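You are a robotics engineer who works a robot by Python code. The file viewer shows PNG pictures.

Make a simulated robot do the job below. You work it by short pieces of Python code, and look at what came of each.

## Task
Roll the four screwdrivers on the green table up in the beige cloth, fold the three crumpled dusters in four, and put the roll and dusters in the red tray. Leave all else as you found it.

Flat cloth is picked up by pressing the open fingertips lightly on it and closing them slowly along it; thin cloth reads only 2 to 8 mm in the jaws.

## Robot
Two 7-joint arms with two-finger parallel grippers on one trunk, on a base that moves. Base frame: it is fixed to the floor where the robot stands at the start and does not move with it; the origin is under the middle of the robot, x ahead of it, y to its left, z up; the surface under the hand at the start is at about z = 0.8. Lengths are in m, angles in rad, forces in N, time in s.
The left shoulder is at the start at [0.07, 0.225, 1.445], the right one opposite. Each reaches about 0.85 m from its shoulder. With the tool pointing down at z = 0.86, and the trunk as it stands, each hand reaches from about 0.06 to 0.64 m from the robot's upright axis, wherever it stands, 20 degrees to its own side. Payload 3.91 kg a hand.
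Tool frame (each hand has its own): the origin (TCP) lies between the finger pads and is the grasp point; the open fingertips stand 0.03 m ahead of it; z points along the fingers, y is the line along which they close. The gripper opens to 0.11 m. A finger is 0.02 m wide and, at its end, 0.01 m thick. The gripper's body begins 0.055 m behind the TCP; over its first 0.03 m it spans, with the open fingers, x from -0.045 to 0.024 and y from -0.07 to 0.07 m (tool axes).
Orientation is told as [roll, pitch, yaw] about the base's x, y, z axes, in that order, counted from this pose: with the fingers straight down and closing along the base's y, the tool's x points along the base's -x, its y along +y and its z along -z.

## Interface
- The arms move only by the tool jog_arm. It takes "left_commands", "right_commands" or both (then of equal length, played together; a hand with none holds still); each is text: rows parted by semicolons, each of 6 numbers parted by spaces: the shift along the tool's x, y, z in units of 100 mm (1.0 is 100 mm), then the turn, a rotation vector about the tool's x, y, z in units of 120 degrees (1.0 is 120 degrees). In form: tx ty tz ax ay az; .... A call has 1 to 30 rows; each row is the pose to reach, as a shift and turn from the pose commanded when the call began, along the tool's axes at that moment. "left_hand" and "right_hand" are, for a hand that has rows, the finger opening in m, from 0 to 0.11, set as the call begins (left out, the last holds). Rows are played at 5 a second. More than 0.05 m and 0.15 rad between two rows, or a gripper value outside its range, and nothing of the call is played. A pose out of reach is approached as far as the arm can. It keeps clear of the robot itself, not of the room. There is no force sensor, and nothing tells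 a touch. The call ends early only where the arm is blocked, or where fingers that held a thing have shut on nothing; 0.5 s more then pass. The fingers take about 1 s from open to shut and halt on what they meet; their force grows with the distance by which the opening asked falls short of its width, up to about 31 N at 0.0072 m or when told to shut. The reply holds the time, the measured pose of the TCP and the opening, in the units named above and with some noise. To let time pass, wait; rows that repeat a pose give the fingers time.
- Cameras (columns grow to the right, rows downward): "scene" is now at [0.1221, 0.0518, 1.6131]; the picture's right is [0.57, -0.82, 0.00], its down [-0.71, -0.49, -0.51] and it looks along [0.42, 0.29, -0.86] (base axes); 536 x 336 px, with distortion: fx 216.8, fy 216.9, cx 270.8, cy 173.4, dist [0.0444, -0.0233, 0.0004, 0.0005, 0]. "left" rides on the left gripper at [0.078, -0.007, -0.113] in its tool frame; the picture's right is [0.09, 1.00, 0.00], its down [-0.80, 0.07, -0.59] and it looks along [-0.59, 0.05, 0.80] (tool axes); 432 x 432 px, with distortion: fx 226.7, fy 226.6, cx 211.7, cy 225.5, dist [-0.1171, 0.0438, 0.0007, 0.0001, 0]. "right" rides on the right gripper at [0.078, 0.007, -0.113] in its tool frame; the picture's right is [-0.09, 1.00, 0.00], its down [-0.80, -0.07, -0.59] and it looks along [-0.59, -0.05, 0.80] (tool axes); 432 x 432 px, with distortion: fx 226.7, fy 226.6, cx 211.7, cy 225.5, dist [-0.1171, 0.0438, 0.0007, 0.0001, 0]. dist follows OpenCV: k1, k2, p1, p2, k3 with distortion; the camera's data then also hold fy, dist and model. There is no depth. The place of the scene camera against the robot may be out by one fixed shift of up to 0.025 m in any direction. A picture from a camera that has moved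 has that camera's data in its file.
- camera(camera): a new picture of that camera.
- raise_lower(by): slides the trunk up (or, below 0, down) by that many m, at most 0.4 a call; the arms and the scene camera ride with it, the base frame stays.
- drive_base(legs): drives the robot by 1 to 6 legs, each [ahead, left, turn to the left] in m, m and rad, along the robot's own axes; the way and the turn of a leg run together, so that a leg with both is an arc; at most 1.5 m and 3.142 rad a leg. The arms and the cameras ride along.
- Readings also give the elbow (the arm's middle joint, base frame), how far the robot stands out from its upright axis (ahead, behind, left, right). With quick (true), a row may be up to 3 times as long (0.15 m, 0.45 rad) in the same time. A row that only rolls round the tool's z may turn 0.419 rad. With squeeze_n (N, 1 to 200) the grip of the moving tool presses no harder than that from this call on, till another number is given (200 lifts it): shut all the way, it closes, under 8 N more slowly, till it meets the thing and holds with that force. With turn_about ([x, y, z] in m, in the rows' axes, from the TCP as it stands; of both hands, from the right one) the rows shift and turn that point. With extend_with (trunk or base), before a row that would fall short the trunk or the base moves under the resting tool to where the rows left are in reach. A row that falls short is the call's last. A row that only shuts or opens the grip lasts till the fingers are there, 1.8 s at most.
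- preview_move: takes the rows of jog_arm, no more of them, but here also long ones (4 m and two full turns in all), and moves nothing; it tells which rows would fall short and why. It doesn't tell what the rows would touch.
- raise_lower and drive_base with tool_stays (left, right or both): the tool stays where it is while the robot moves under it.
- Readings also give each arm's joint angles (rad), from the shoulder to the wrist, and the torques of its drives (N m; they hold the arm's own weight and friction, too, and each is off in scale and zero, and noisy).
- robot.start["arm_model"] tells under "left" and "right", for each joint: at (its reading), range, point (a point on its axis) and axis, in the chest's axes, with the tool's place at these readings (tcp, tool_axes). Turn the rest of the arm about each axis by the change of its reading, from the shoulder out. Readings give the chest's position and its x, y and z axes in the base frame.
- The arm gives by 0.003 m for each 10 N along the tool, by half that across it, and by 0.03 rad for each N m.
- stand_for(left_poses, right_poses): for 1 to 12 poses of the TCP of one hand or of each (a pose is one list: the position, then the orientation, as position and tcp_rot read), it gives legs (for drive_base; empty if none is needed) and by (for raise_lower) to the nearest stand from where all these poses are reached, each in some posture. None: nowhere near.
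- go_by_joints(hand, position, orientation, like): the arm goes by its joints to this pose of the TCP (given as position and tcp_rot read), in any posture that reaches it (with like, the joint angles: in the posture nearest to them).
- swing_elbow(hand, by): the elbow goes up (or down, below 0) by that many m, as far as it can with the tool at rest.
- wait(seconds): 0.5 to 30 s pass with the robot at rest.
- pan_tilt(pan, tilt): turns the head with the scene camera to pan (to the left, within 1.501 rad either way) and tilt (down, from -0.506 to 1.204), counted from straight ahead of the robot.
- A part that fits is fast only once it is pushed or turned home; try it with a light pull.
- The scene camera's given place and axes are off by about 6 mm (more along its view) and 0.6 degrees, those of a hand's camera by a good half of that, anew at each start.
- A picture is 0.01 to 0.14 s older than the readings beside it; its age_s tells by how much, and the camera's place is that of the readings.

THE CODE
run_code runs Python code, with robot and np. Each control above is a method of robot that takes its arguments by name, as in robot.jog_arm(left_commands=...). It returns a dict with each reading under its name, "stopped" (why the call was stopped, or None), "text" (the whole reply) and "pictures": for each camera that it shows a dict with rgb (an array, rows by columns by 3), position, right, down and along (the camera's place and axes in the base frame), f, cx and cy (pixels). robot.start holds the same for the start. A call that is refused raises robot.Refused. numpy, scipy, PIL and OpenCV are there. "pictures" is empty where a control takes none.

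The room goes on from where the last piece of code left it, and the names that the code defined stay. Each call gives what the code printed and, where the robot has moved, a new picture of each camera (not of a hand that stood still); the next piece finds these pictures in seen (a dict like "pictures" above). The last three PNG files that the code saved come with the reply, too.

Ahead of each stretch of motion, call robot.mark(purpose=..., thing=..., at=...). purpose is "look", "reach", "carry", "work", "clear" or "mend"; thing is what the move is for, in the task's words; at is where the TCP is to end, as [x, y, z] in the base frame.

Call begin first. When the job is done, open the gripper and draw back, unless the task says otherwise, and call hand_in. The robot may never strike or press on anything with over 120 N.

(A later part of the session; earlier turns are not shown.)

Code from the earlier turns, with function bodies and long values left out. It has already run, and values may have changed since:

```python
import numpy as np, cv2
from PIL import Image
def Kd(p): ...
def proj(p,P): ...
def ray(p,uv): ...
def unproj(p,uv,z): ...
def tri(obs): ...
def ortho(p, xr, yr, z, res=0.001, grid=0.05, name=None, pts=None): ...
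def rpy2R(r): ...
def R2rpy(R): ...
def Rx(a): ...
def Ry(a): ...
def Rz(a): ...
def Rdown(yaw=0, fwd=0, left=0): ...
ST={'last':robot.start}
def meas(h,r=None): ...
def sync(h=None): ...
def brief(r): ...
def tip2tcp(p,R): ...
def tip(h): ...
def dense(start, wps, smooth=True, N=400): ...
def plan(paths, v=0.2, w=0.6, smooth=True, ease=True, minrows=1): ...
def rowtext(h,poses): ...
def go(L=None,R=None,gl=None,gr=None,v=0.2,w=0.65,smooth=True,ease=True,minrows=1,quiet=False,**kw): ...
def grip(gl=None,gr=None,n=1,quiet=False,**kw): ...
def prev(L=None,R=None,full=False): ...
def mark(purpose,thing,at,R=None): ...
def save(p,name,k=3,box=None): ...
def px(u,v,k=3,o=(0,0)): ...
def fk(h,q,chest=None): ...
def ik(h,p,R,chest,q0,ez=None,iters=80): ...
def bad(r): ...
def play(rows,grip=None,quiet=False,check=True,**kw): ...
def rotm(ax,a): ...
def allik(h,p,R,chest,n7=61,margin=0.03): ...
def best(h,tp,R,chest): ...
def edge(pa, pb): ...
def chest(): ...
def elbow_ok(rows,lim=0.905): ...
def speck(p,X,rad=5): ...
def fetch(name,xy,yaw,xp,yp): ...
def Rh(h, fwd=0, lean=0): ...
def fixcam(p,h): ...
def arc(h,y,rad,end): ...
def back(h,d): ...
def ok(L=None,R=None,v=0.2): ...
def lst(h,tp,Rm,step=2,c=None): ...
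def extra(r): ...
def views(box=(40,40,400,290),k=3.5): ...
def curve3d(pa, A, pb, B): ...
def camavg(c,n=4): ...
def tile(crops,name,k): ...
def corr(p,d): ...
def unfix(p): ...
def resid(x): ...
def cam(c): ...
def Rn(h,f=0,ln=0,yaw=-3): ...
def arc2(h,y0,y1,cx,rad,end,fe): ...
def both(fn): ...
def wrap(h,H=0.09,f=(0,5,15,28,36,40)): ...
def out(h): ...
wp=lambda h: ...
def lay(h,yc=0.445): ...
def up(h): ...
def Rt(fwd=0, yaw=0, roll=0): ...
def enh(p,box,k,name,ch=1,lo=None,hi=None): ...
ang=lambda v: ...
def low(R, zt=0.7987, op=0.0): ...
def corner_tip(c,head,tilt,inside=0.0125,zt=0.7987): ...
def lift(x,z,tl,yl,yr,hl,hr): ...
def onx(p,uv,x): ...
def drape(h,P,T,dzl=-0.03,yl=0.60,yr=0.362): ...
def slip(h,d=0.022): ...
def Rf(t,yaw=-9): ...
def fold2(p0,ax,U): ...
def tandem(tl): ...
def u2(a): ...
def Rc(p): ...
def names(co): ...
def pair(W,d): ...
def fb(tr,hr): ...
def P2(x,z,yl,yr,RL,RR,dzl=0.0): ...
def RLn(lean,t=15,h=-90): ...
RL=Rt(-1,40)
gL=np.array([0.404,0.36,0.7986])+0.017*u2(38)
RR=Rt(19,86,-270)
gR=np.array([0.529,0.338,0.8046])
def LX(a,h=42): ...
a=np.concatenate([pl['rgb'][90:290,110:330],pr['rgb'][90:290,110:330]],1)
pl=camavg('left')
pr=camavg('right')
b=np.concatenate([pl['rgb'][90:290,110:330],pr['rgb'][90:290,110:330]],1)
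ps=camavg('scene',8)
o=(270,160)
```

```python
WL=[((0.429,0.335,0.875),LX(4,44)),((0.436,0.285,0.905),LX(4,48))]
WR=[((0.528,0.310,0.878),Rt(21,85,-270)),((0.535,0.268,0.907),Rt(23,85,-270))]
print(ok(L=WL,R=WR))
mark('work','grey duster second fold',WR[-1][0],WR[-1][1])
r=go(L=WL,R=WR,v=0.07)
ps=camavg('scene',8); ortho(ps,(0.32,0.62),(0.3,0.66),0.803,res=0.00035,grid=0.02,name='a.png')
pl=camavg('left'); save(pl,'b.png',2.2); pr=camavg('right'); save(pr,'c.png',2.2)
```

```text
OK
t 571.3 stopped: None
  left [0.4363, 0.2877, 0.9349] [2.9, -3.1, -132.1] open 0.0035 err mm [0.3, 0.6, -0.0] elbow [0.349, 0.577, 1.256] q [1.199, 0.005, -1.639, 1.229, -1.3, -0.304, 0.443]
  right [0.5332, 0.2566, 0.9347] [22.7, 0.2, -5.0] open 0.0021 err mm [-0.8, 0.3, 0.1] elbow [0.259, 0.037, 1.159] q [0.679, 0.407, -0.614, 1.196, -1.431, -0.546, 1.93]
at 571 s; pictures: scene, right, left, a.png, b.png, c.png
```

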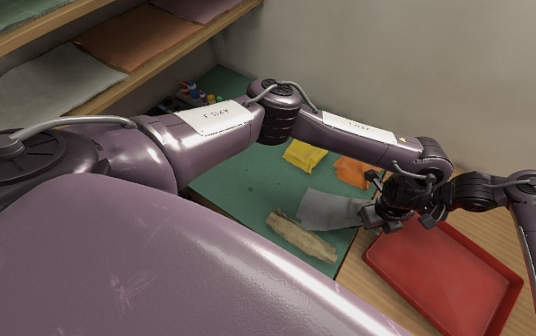

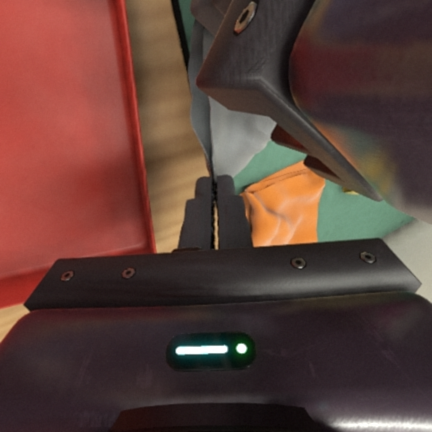

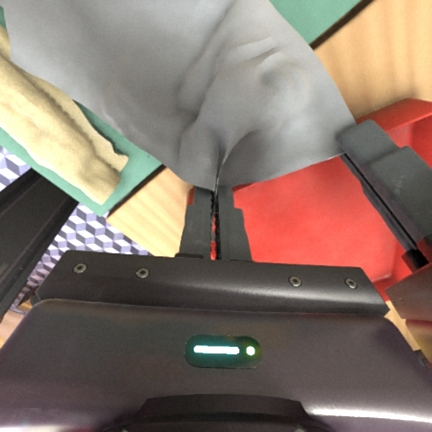

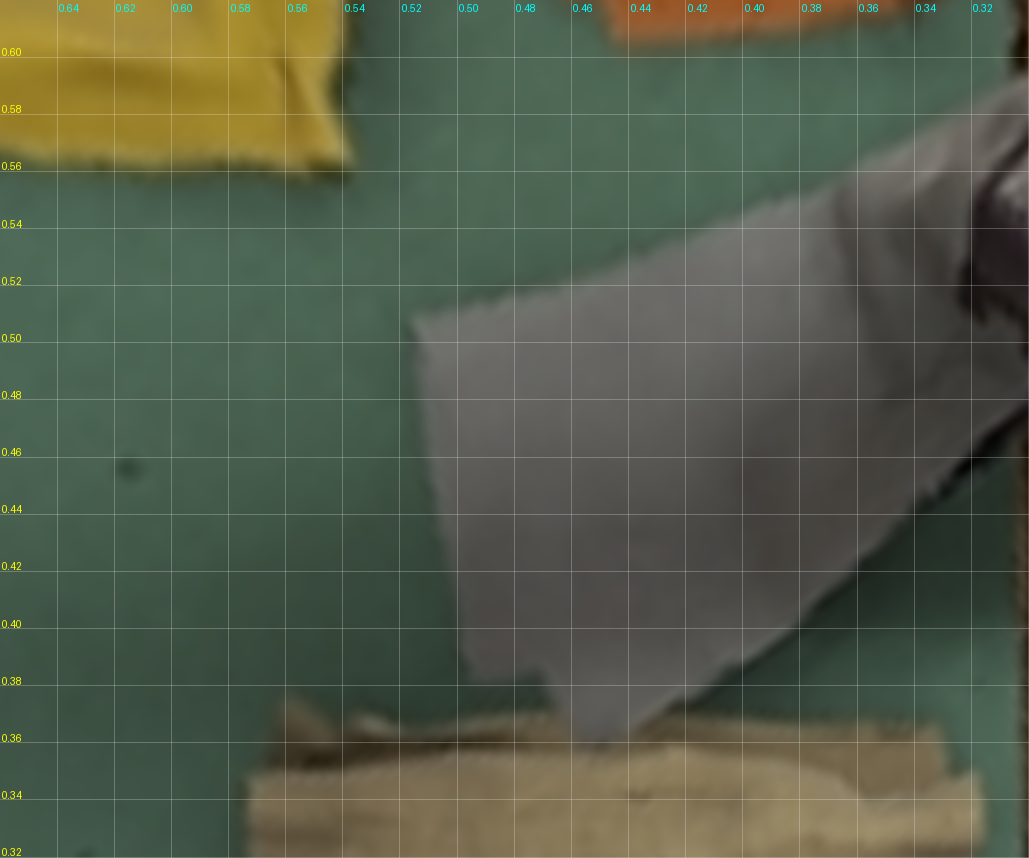

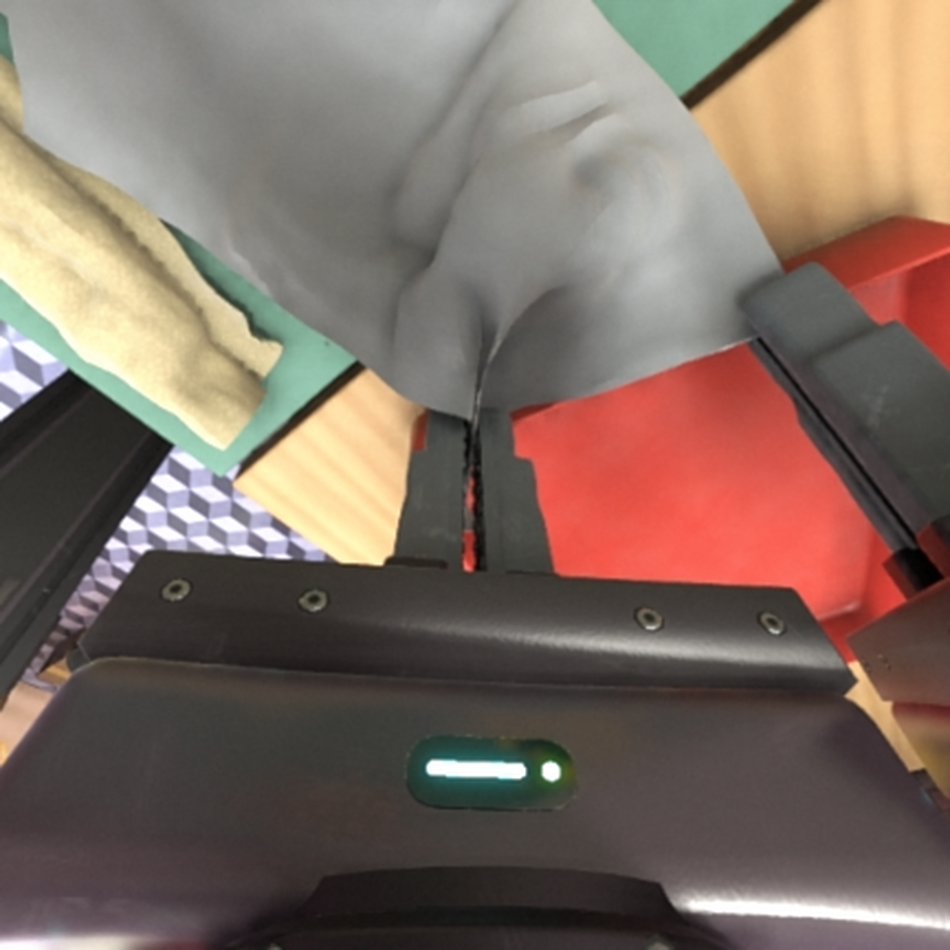

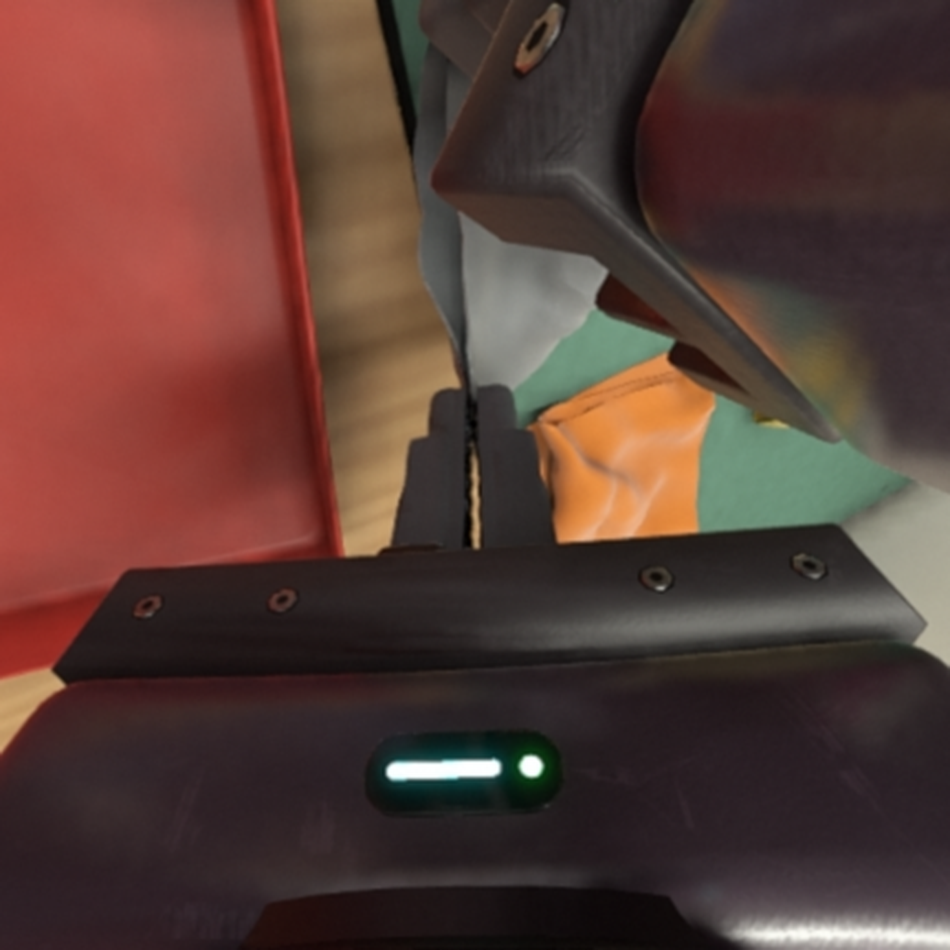

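```python
print(tip('left'), tip('right'))
```

```text
[0.436 0.285 0.905] [0.535 0.268 0.907]
at 571 s; pictures: none, as the robot has not moved
```

```python
ps=camavg('scene',4); save(ps,'s.png',2.5)
ortho(ps,(0.22,0.85),(-0.2,0.75),0.803,0.001,0.05,'o.png')
pl=camavg('left',2); pr=camavg('right',2)
Image.fromarray(np.hstack([pl['rgb'],pr['rgb']])).resize((1728,864),Image.LANCZOS).save('h.png')
print(brief(ST['last']) if False else '')
```

```text
at 571 s; pictures: s.png, o.png, h.png
```

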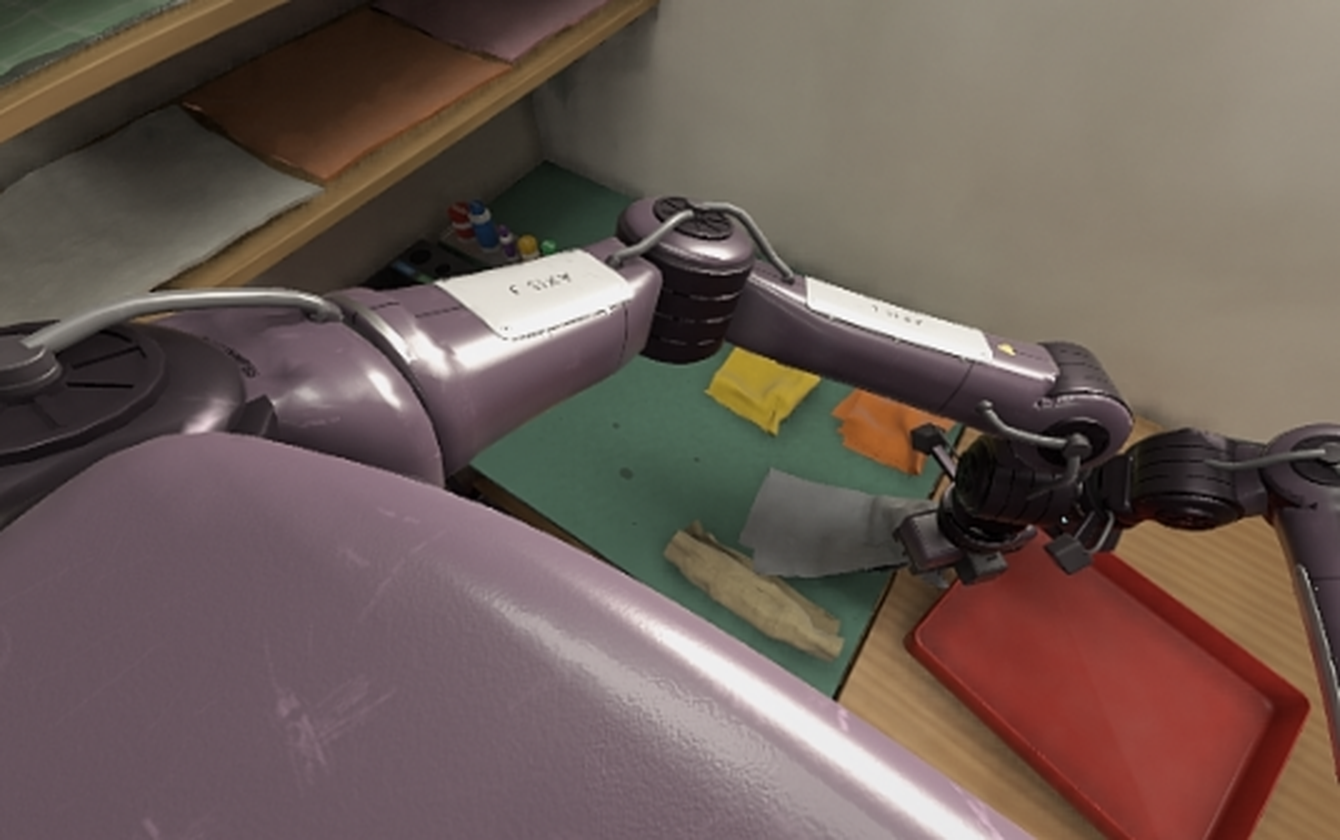

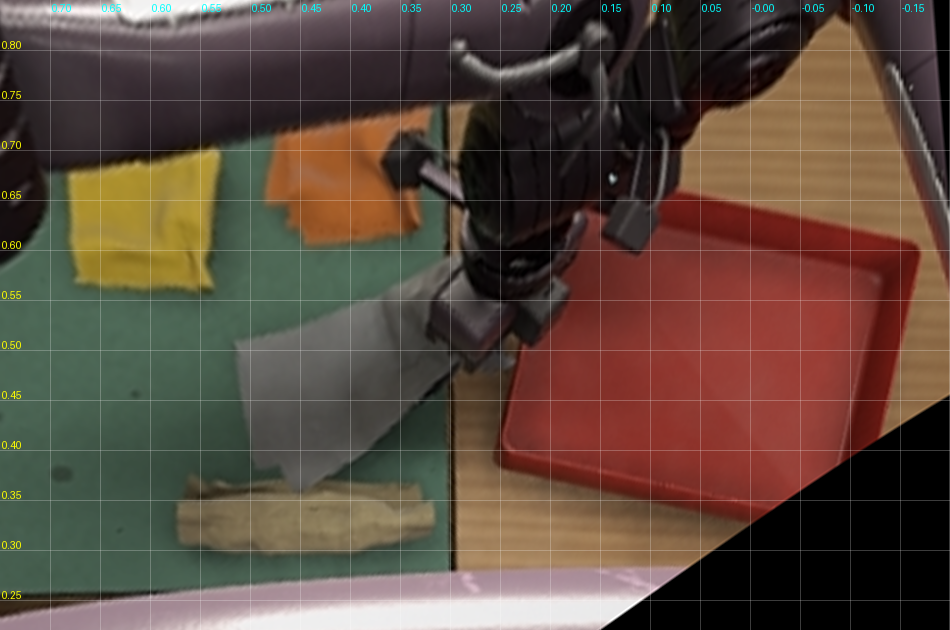

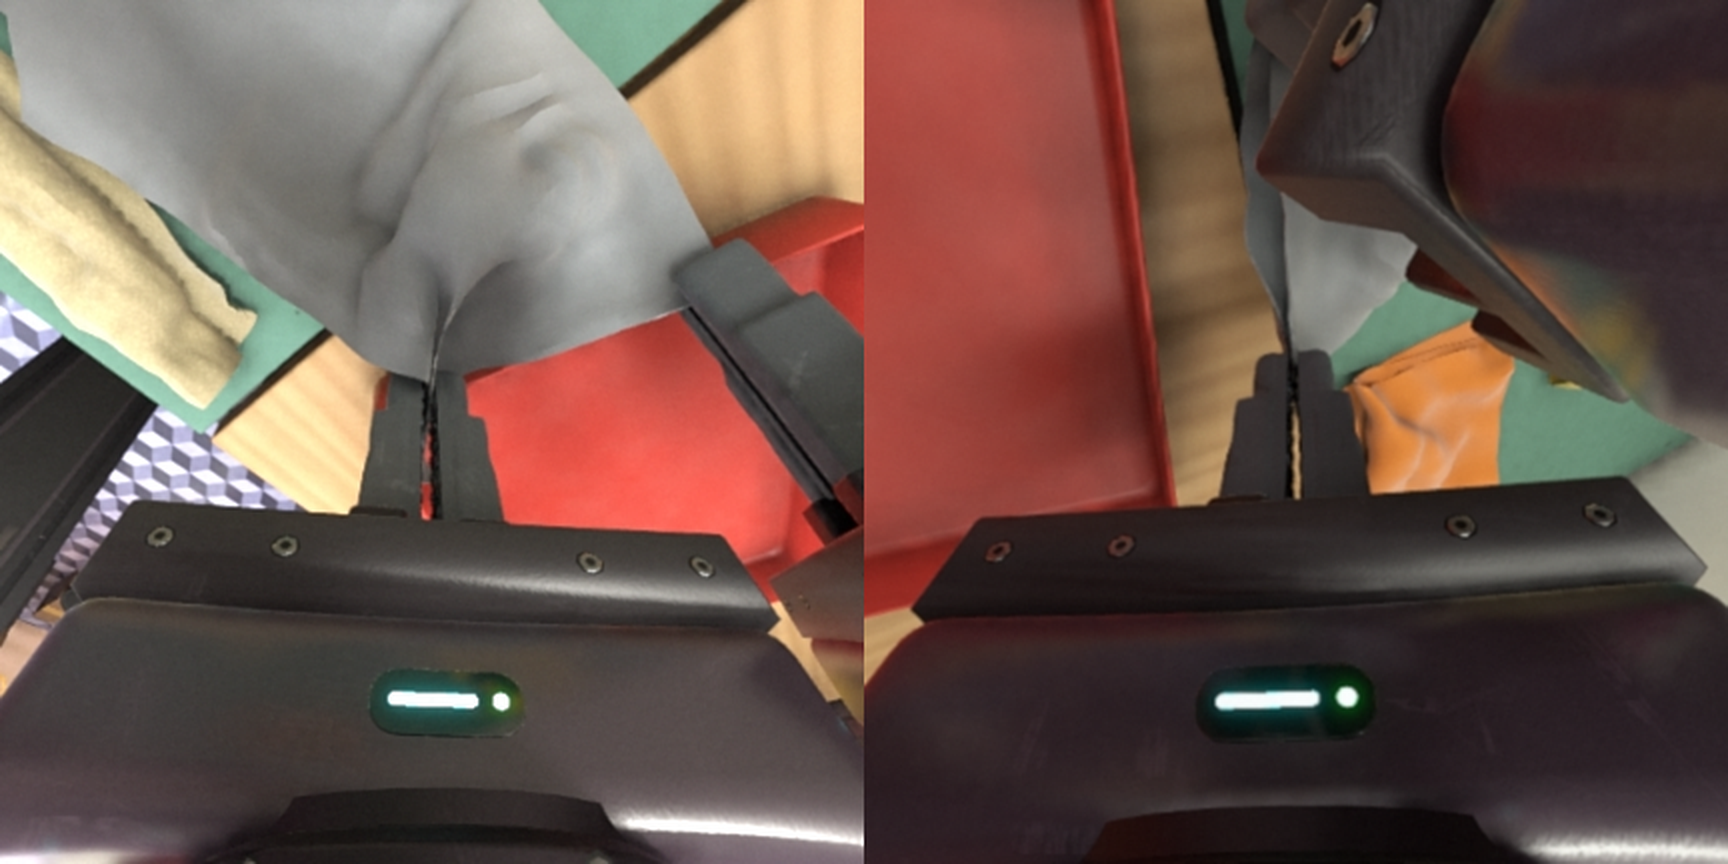

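```python
PL=[(np.array([0.426,0.335,0.915]),LX(10,48)),(np.array([0.418,0.378,0.922]),LX(20,46)),(np.array([0.407,0.435,0.880]),LX(34,45)),(np.array([0.400,0.468,0.840]),LX(42,44))]
PR=[(np.array([0.526,0.335,0.920]),Rt(24,80,-265)),(np.array([0.518,0.388,0.927]),Rt(26,73,-259)),(np.array([0.506,0.455,0.884]),Rt(29,66,-252)),(np.array([0.498,0.492,0.842]),Rt(31,61,-247))]
print([round(float(np.linalg.norm(a[0]-b[0])),3) for a,b in zip(PL,PR)])
print(ok(PL,PR))
rows=plan({'left':PL,'right':PR},0.12); print(len(rows['left']), elbow_ok(rows['left'][::3]))
print(ok(PL+[(np.array([0.397,0.48,0.812]),LX(44,44))],PR+[(np.array([0.497,0.508,0.812]),Rt(32,60,-246))]))
```

```text
[0.1, 0.101, 0.101, 0.101]
OK
13 0.8129561437765228
OK
at 571 s; pictures: scene
```

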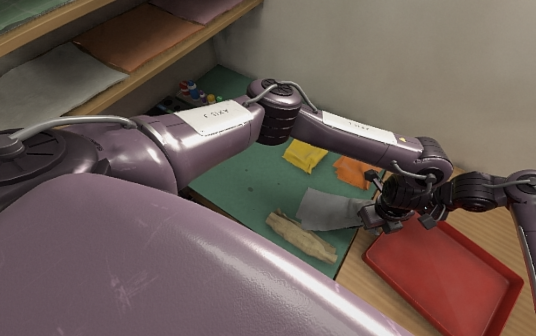

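```python
mark('work','grey duster',PL[2][0],PL[2][1])
r=go(L=PL[:3],R=PR[:3],v=0.12)
ps=camavg('scene',3); save(ps,'s.png',5,(230,130,400,290))
ortho(ps,(0.28,0.62),(0.28,0.62),0.803,0.0005,0.05,'o.png')
pl=camavg('left',2); pr=camavg('right',2)
Image.fromarray(np.hstack([pl['rgb'],pr['rgb']])).resize((1728,864),Image.LANCZOS).save('h.png')
```

```text
t 574.3 stopped: None
  left [0.407, 0.4517, 0.9044] [25.7, -23.5, -140.4] open 0.0032 err mm [0.0, -0.1, -0.5] elbow [0.241, 0.806, 1.239] q [0.927, 0.845, -1.55, 1.717, -0.742, -0.019, -0.126]
  right [0.4999, 0.4433, 0.9096] [27.7, -8.6, -7.8] open 0.0021 err mm [-0.2, 1.6, -0.6] elbow [0.259, 0.095, 1.139] q [0.651, 0.222, -0.984, 1.299, -0.934, -0.634, 2.019]
at 574 s; pictures: scene, right, left, s.png, o.png, h.png
```

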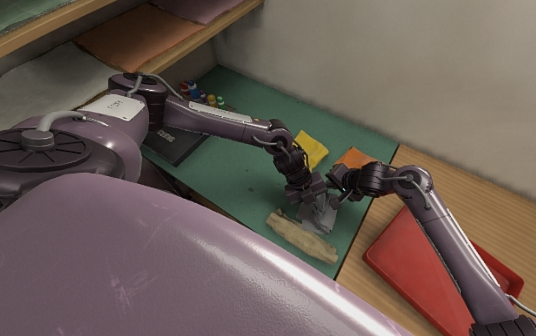

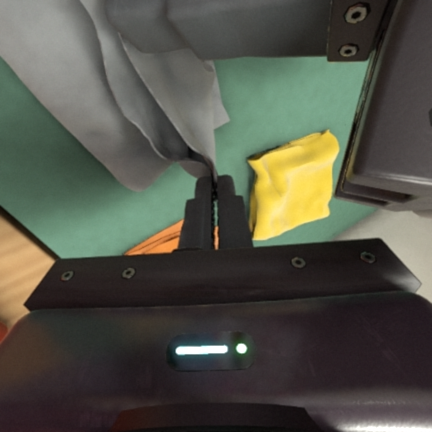

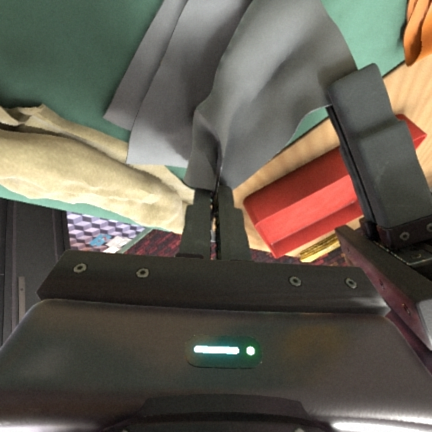

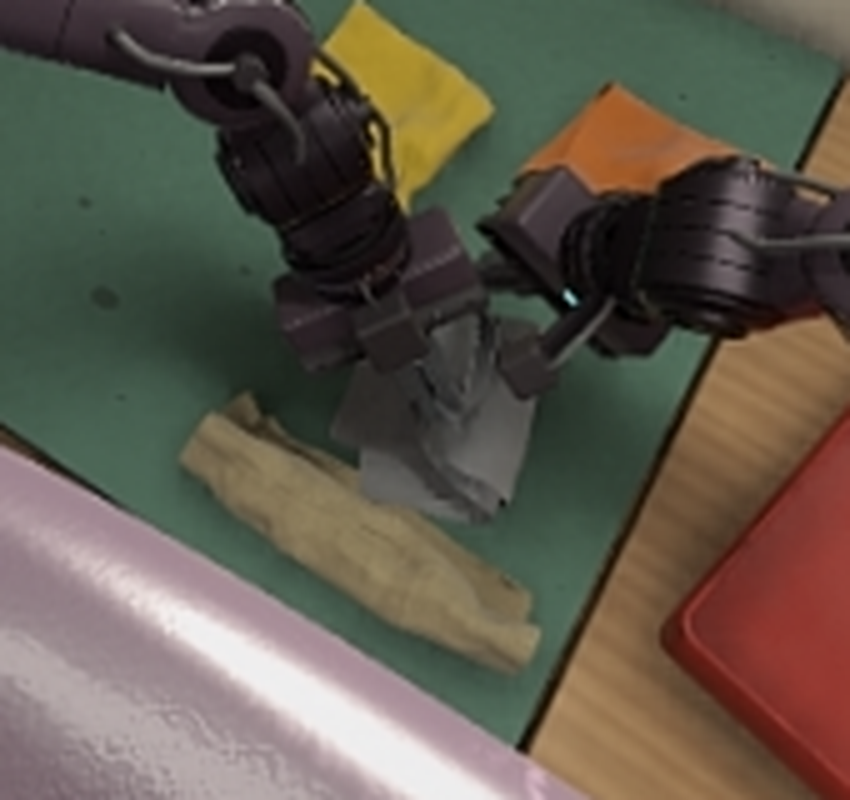

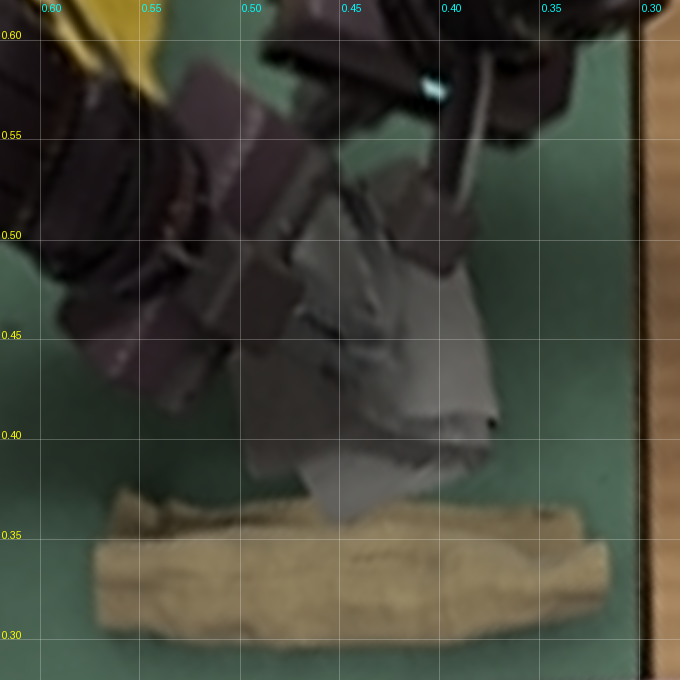

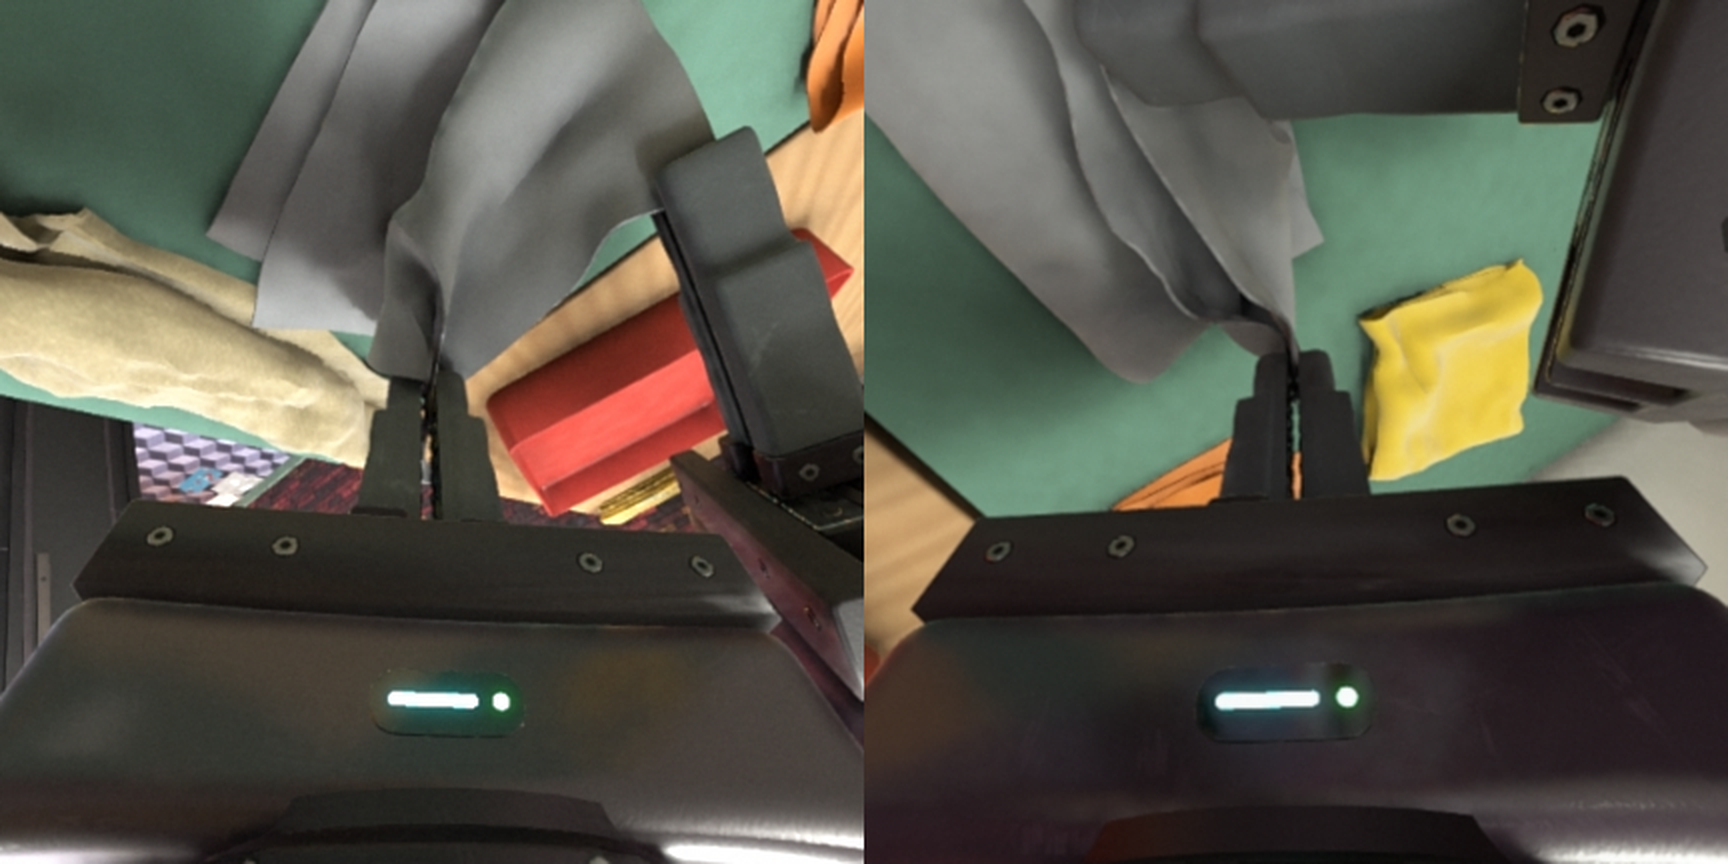

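```python
print('bottom',unproj(pl,(209/2-.25,234/2-.25),0.802))
print('2nd',unproj(pl,(254/2-.25,327/2-.25),0.806),unproj(pl,(254/2-.25,327/2-.25),0.812))
print('FL',unproj(pr,(459/2-.25,240/2-.25),0.803))
print('crease far',unproj(pr,((1140-864)/2,381/2),0.81), unproj(pr,((1210-864)/2,325/2),0.803))
print('yellow',[np.round(unproj(pr,((u-864)/2,v/2),0.806),3) for u,v in [(1363,315),(1521,260),(1522,428),(1373,480)]])
enh(pl,(80,0,380,210),4,'a.png'); enh(pr,(0,0,260,220),4,'b.png')
```

```text
bottom [[0.37762673 0.49002024 0.802     ]]
2nd [[0.35138441 0.45054794 0.806     ]] [[0.35545682 0.45497634 0.812     ]]
FL [[0.50062573 0.51716481 0.803     ]]
crease far [[0.53030081 0.41042991 0.81      ]] [[0.52147175 0.45161661 0.803     ]]
yellow [array([[0.55 , 0.537, 0.806]]), array([[0.558, 0.665, 0.806]]), array([[0.756, 0.729, 0.806]]), array([[0.706, 0.543, 0.806]])]
at 574 s; pictures: a.png, b.png
```

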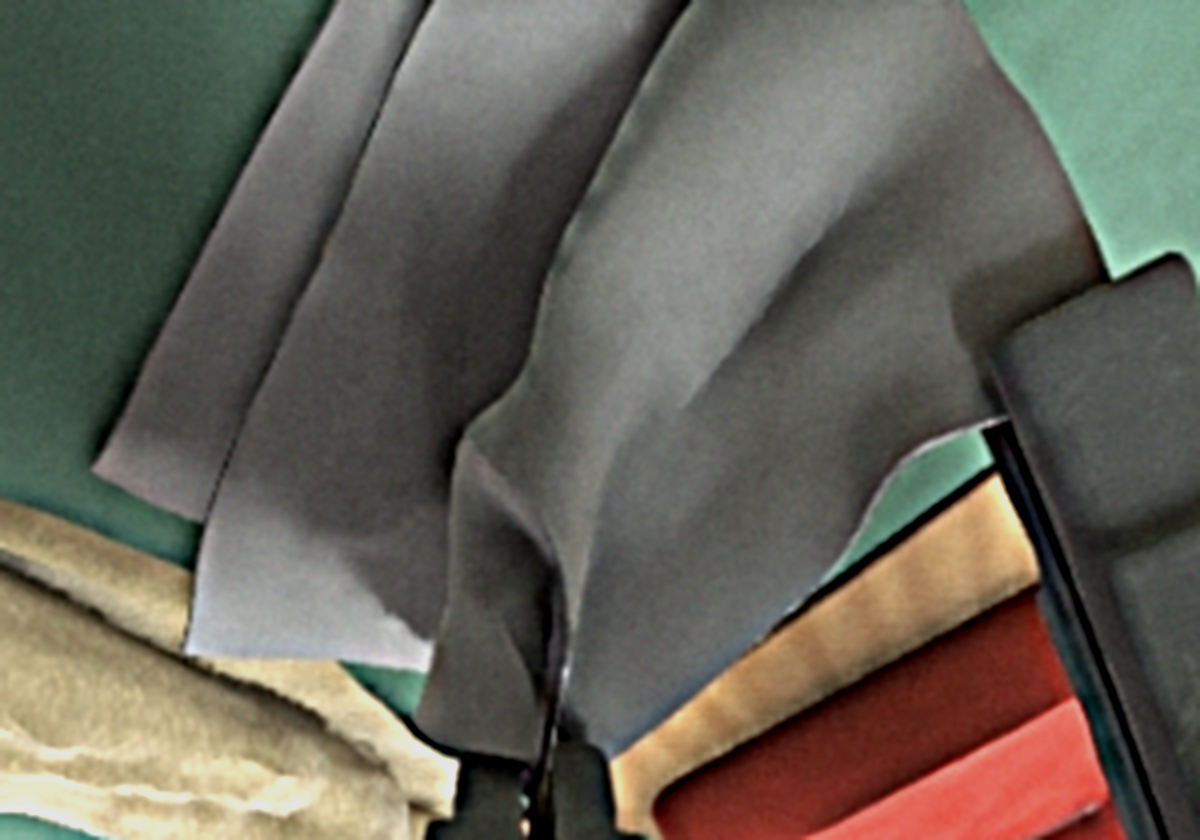

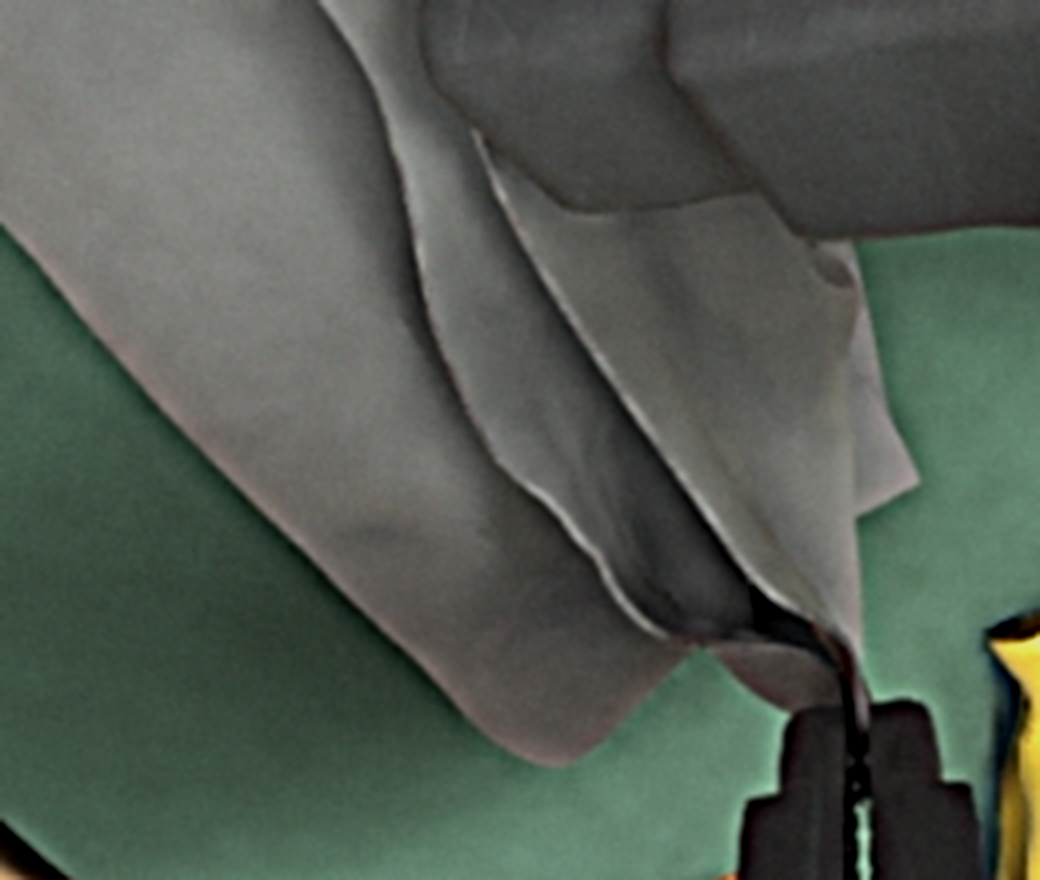

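```python
PL2=[(np.array([0.401,0.465,0.843]),LX(41,44)),(np.array([0.398,0.478,0.816]),LX(44,44))]
PR2=[(np.array([0.499,0.493,0.845]),Rt(31,61,-247)),(np.array([0.496,0.509,0.814]),Rt(32,60,-246))]
print(ok(PL2,PR2))
mark('work','grey duster',PL2[-1][0],PL2[-1][1])
r=go(L=PL2,R=PR2,v=0.10)
def look3(xr=(0.28,0.62),yr=(0.28,0.62),box=(230,130,400,290),k=5):
    global ps,pl,pr
    ps=camavg('scene',3); save(ps,'s.png',k,box)
    ortho(ps,xr,yr,0.805,max(xr[1]-xr[0],yr[1]-yr[0])/760,0.05,'o.png')
    pl=camavg('left',2); pr=camavg('right',2)
    Image.fromarray(np.hstack([pl['rgb'],pr['rgb']])).resize((1728,864),Image.LANCZOS).save('h.png')
look3()
```

```text
OK
t 576.0 stopped: None
  left [0.398, 0.4989, 0.8377] [35.1, -28.9, -145.1] open 0.0035 err mm [0.0, 0.1, 0.1] elbow [0.214, 0.812, 1.218] q [0.77, 0.873, -1.574, 1.473, -0.538, 0.284, -0.379]
  right [0.4874, 0.4953, 0.842] [29.8, -12.6, -9.2] open 0.0021 err mm [-0.7, 0.1, 2.6] elbow [0.246, 0.136, 1.124] q [0.597, 0.091, -1.14, 1.089, -0.567, -0.567, 1.813]
at 576 s; pictures: scene, right, left, s.png, o.png, h.png
```

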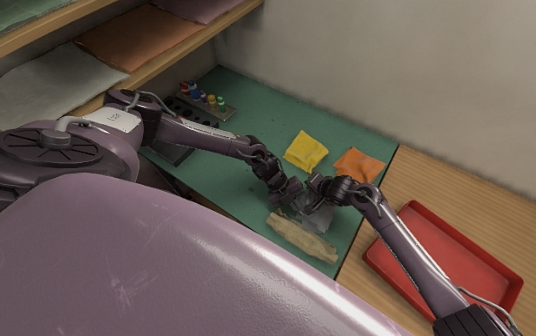

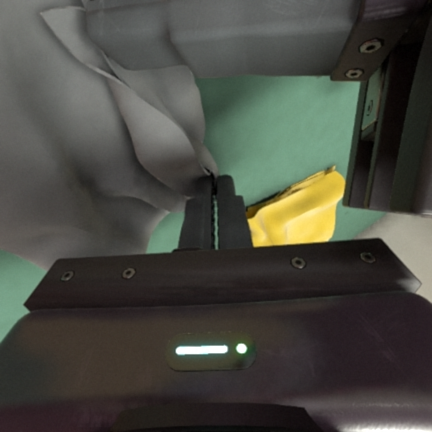

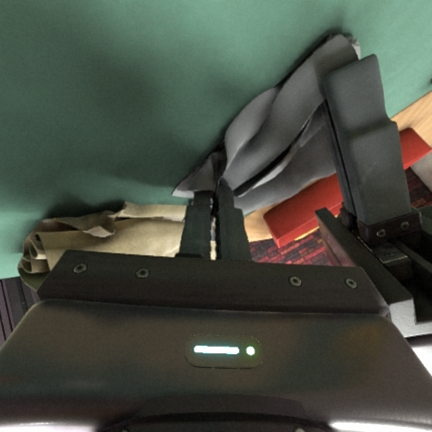

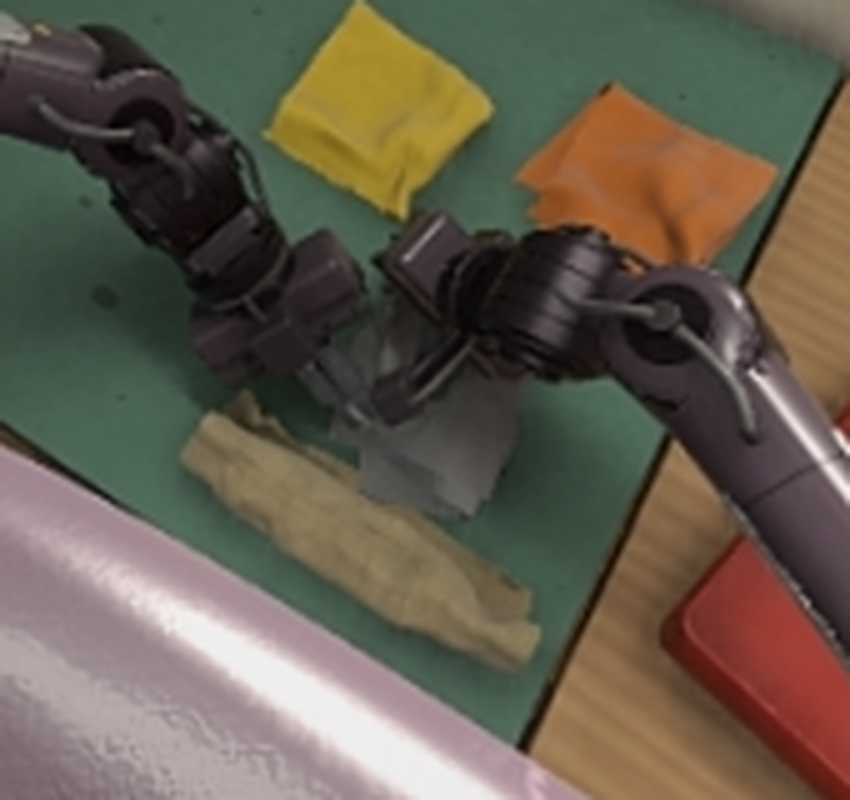

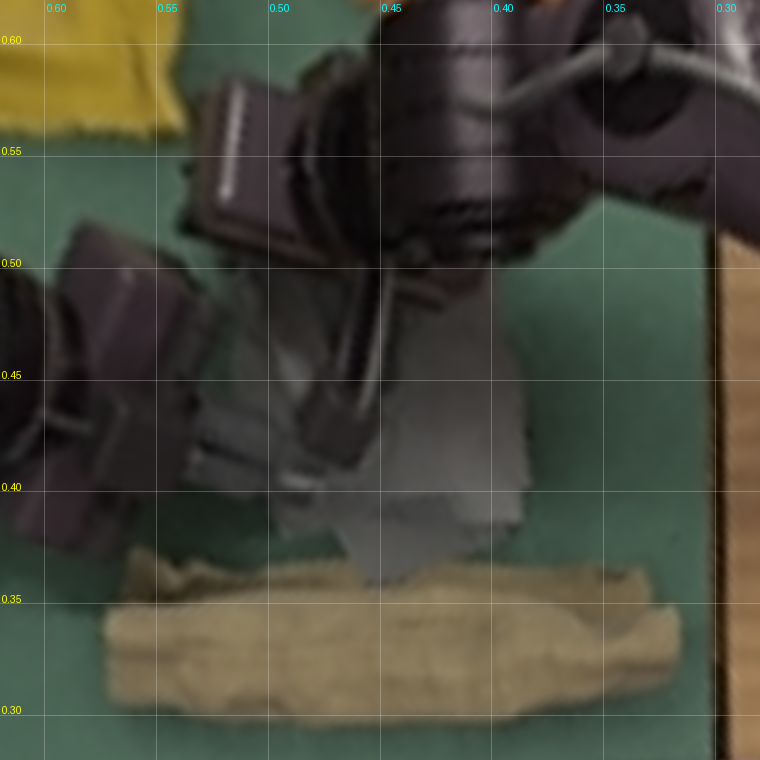

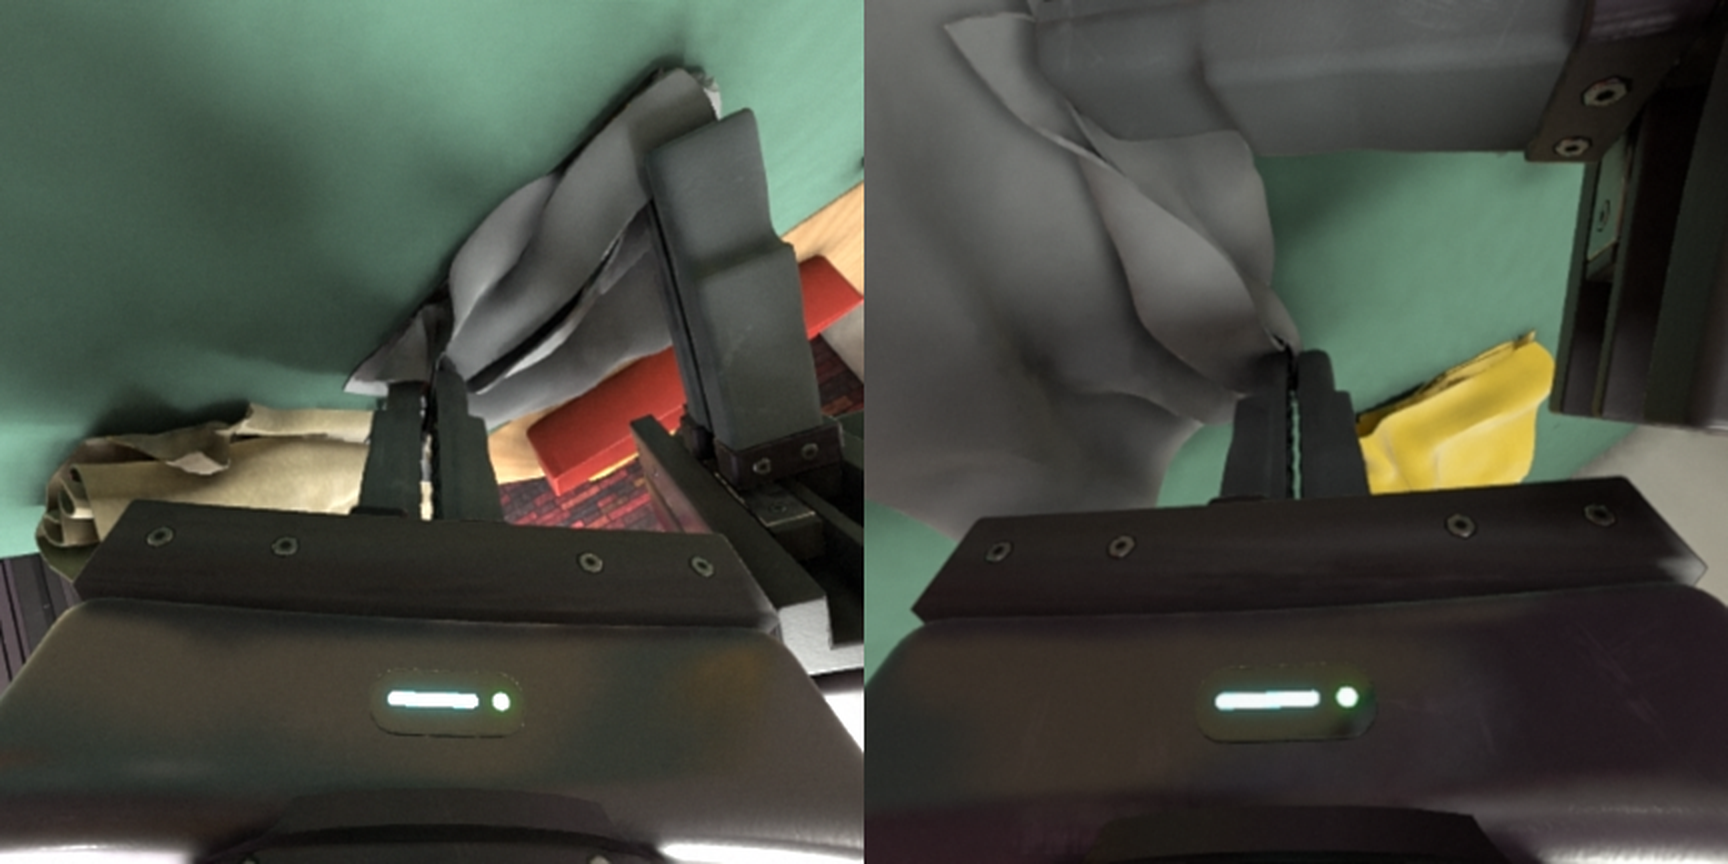

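```python
pr=camavg('right',6); pl=camavg('left',6)
def stretch(p,box,k,name,lo=None,hi=None):
    a=p['rgb'][box[1]:box[3],box[0]:box[2]].astype(np.float32)
    a=cv2.resize(a,None,fx=k,fy=k,interpolation=cv2.INTER_LANCZOS4)
    lo=np.percentile(a,2) if lo is None else lo; hi=np.percentile(a,98) if hi is None else hi
    b=cv2.GaussianBlur(a,(0,0),k*4.0); a=a+0.9*(a-b)
    Image.fromarray(np.clip((a-lo)/(hi-lo)*255,0,255).astype(np.uint8)).save(name)
stretch(pr,(0,0,250,270),4,'a.png',30,150); stretch(pl,(150,10,400,250),4,'b.png',10,190)
for z in (0.81,0.82,0.83,0.84): print(z,np.round(unproj(pr,((947-864)/2,25/2),z),3))
print(proj(pr,tip('left')[None]),proj(pl,tip('right')[None]))
```

```text
0.81 [[0.394 0.461 0.81 ]]
0.82 [[0.394 0.461 0.82 ]]
0.83 [[0.393 0.461 0.83 ]]
0.84 [[0.393 0.461 0.84 ]]
[[104.97889382  18.90940606]] [[340.6578779   63.33793695]]
at 576 s; pictures: a.png, b.png
```

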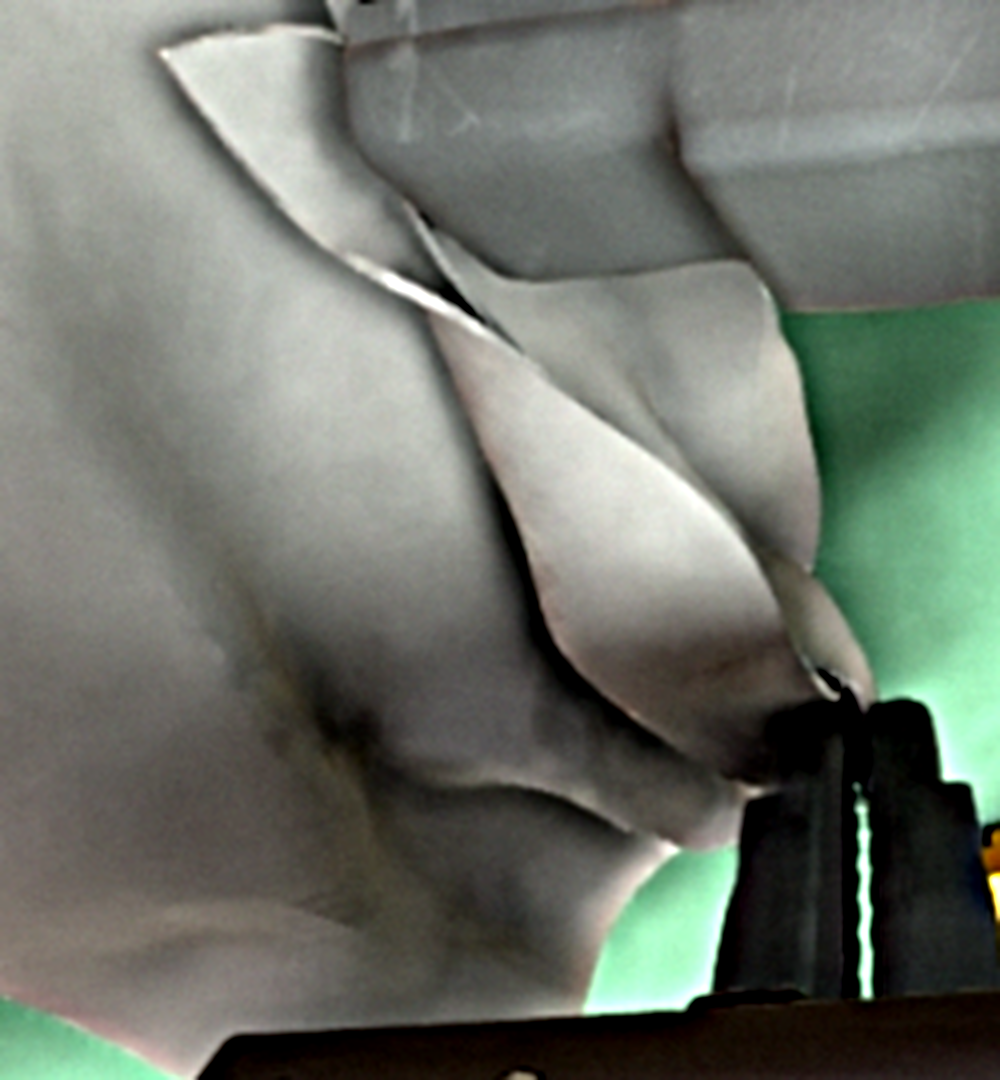

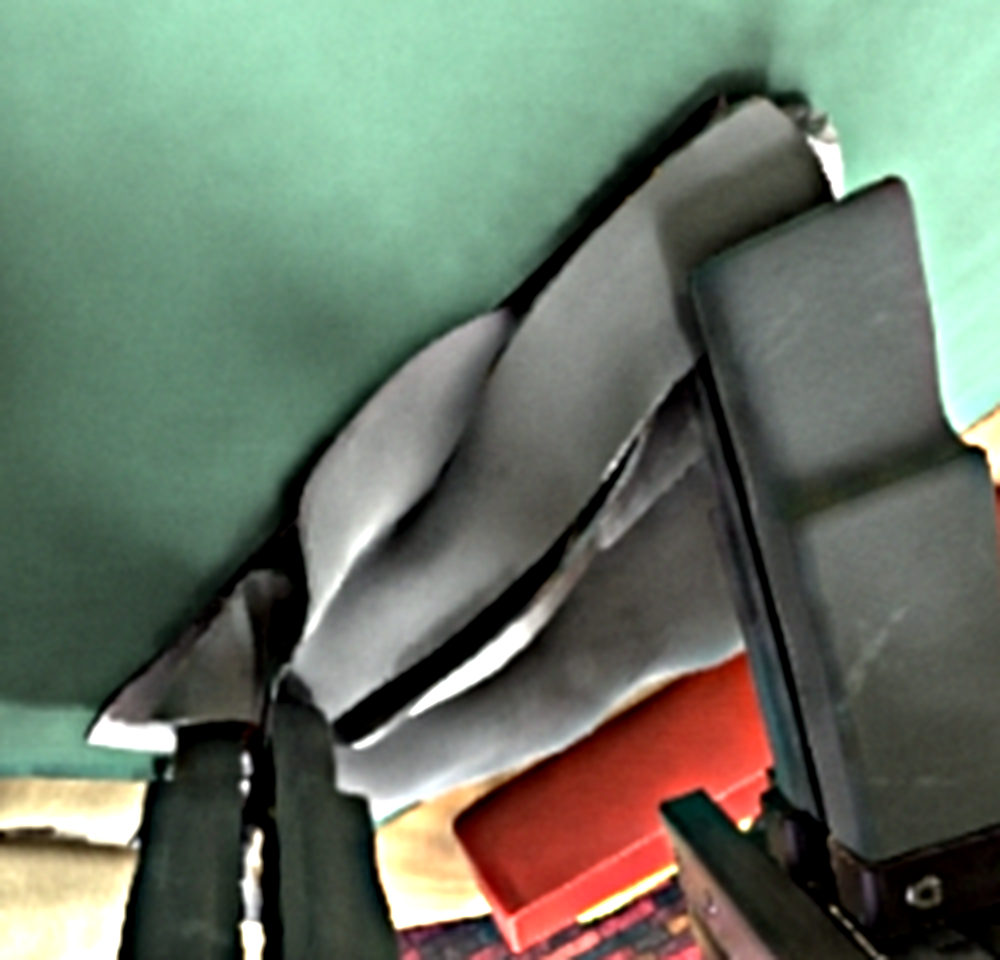

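```python
def gp(y,z,dz=-0.004,dy=-0.025):
    xr=0.496+0.14*(0.51-y)
    return np.array([xr-0.098,y+dy,z+dz]),np.array([xr,y,z])
W=[(0.465,0.868),(0.39,0.915),(0.335,0.908),(0.335,0.892)]
oL=[LX(42,44),LX(38,44),LX(34,44),LX(34,44)]
oR=[Rt(30,62,-248),Rt(27,66,-252),Rt(24,68,-254),Rt(24,68,-254)]
PL=[(gp(*w)[0],o) for w,o in zip(W,oL)]; PR=[(gp(*w)[1],o) for w,o in zip(W,oR)]
print(ok(PL,PR)); rows=plan({'left':PL,'right':PR},0.12); print(elbow_ok(rows['left'][::3]))
if ok(PL,PR)=='OK':
    mark('mend','grey duster',PL[-1][0],PL[-1][1])
    r=go(L=PL,R=PR,v=0.13)
    look3(yr=(0.24,0.58))
```

```text
OK
0.809209891149469
t 578.6 stopped: None
  left [0.4221, 0.3268, 0.9124] [26.3, -23.2, -141.6] open 0.0032 err mm [-0.4, 0.0, -0.5] elbow [0.293, 0.721, 1.212] q [0.96, 0.501, -1.546, 1.564, -0.773, -0.138, 0.0]
  right [0.5153, 0.3244, 0.9194] [22.9, -6.7, -7.4] open 0.0021 err mm [-0.6, 0.7, -0.0] elbow [0.249, 0.036, 1.152] q [0.642, 0.422, -0.843, 1.382, -1.154, -0.583, 2.035]
at 579 s; pictures: scene, right, left, s.png, o.png, h.png
```

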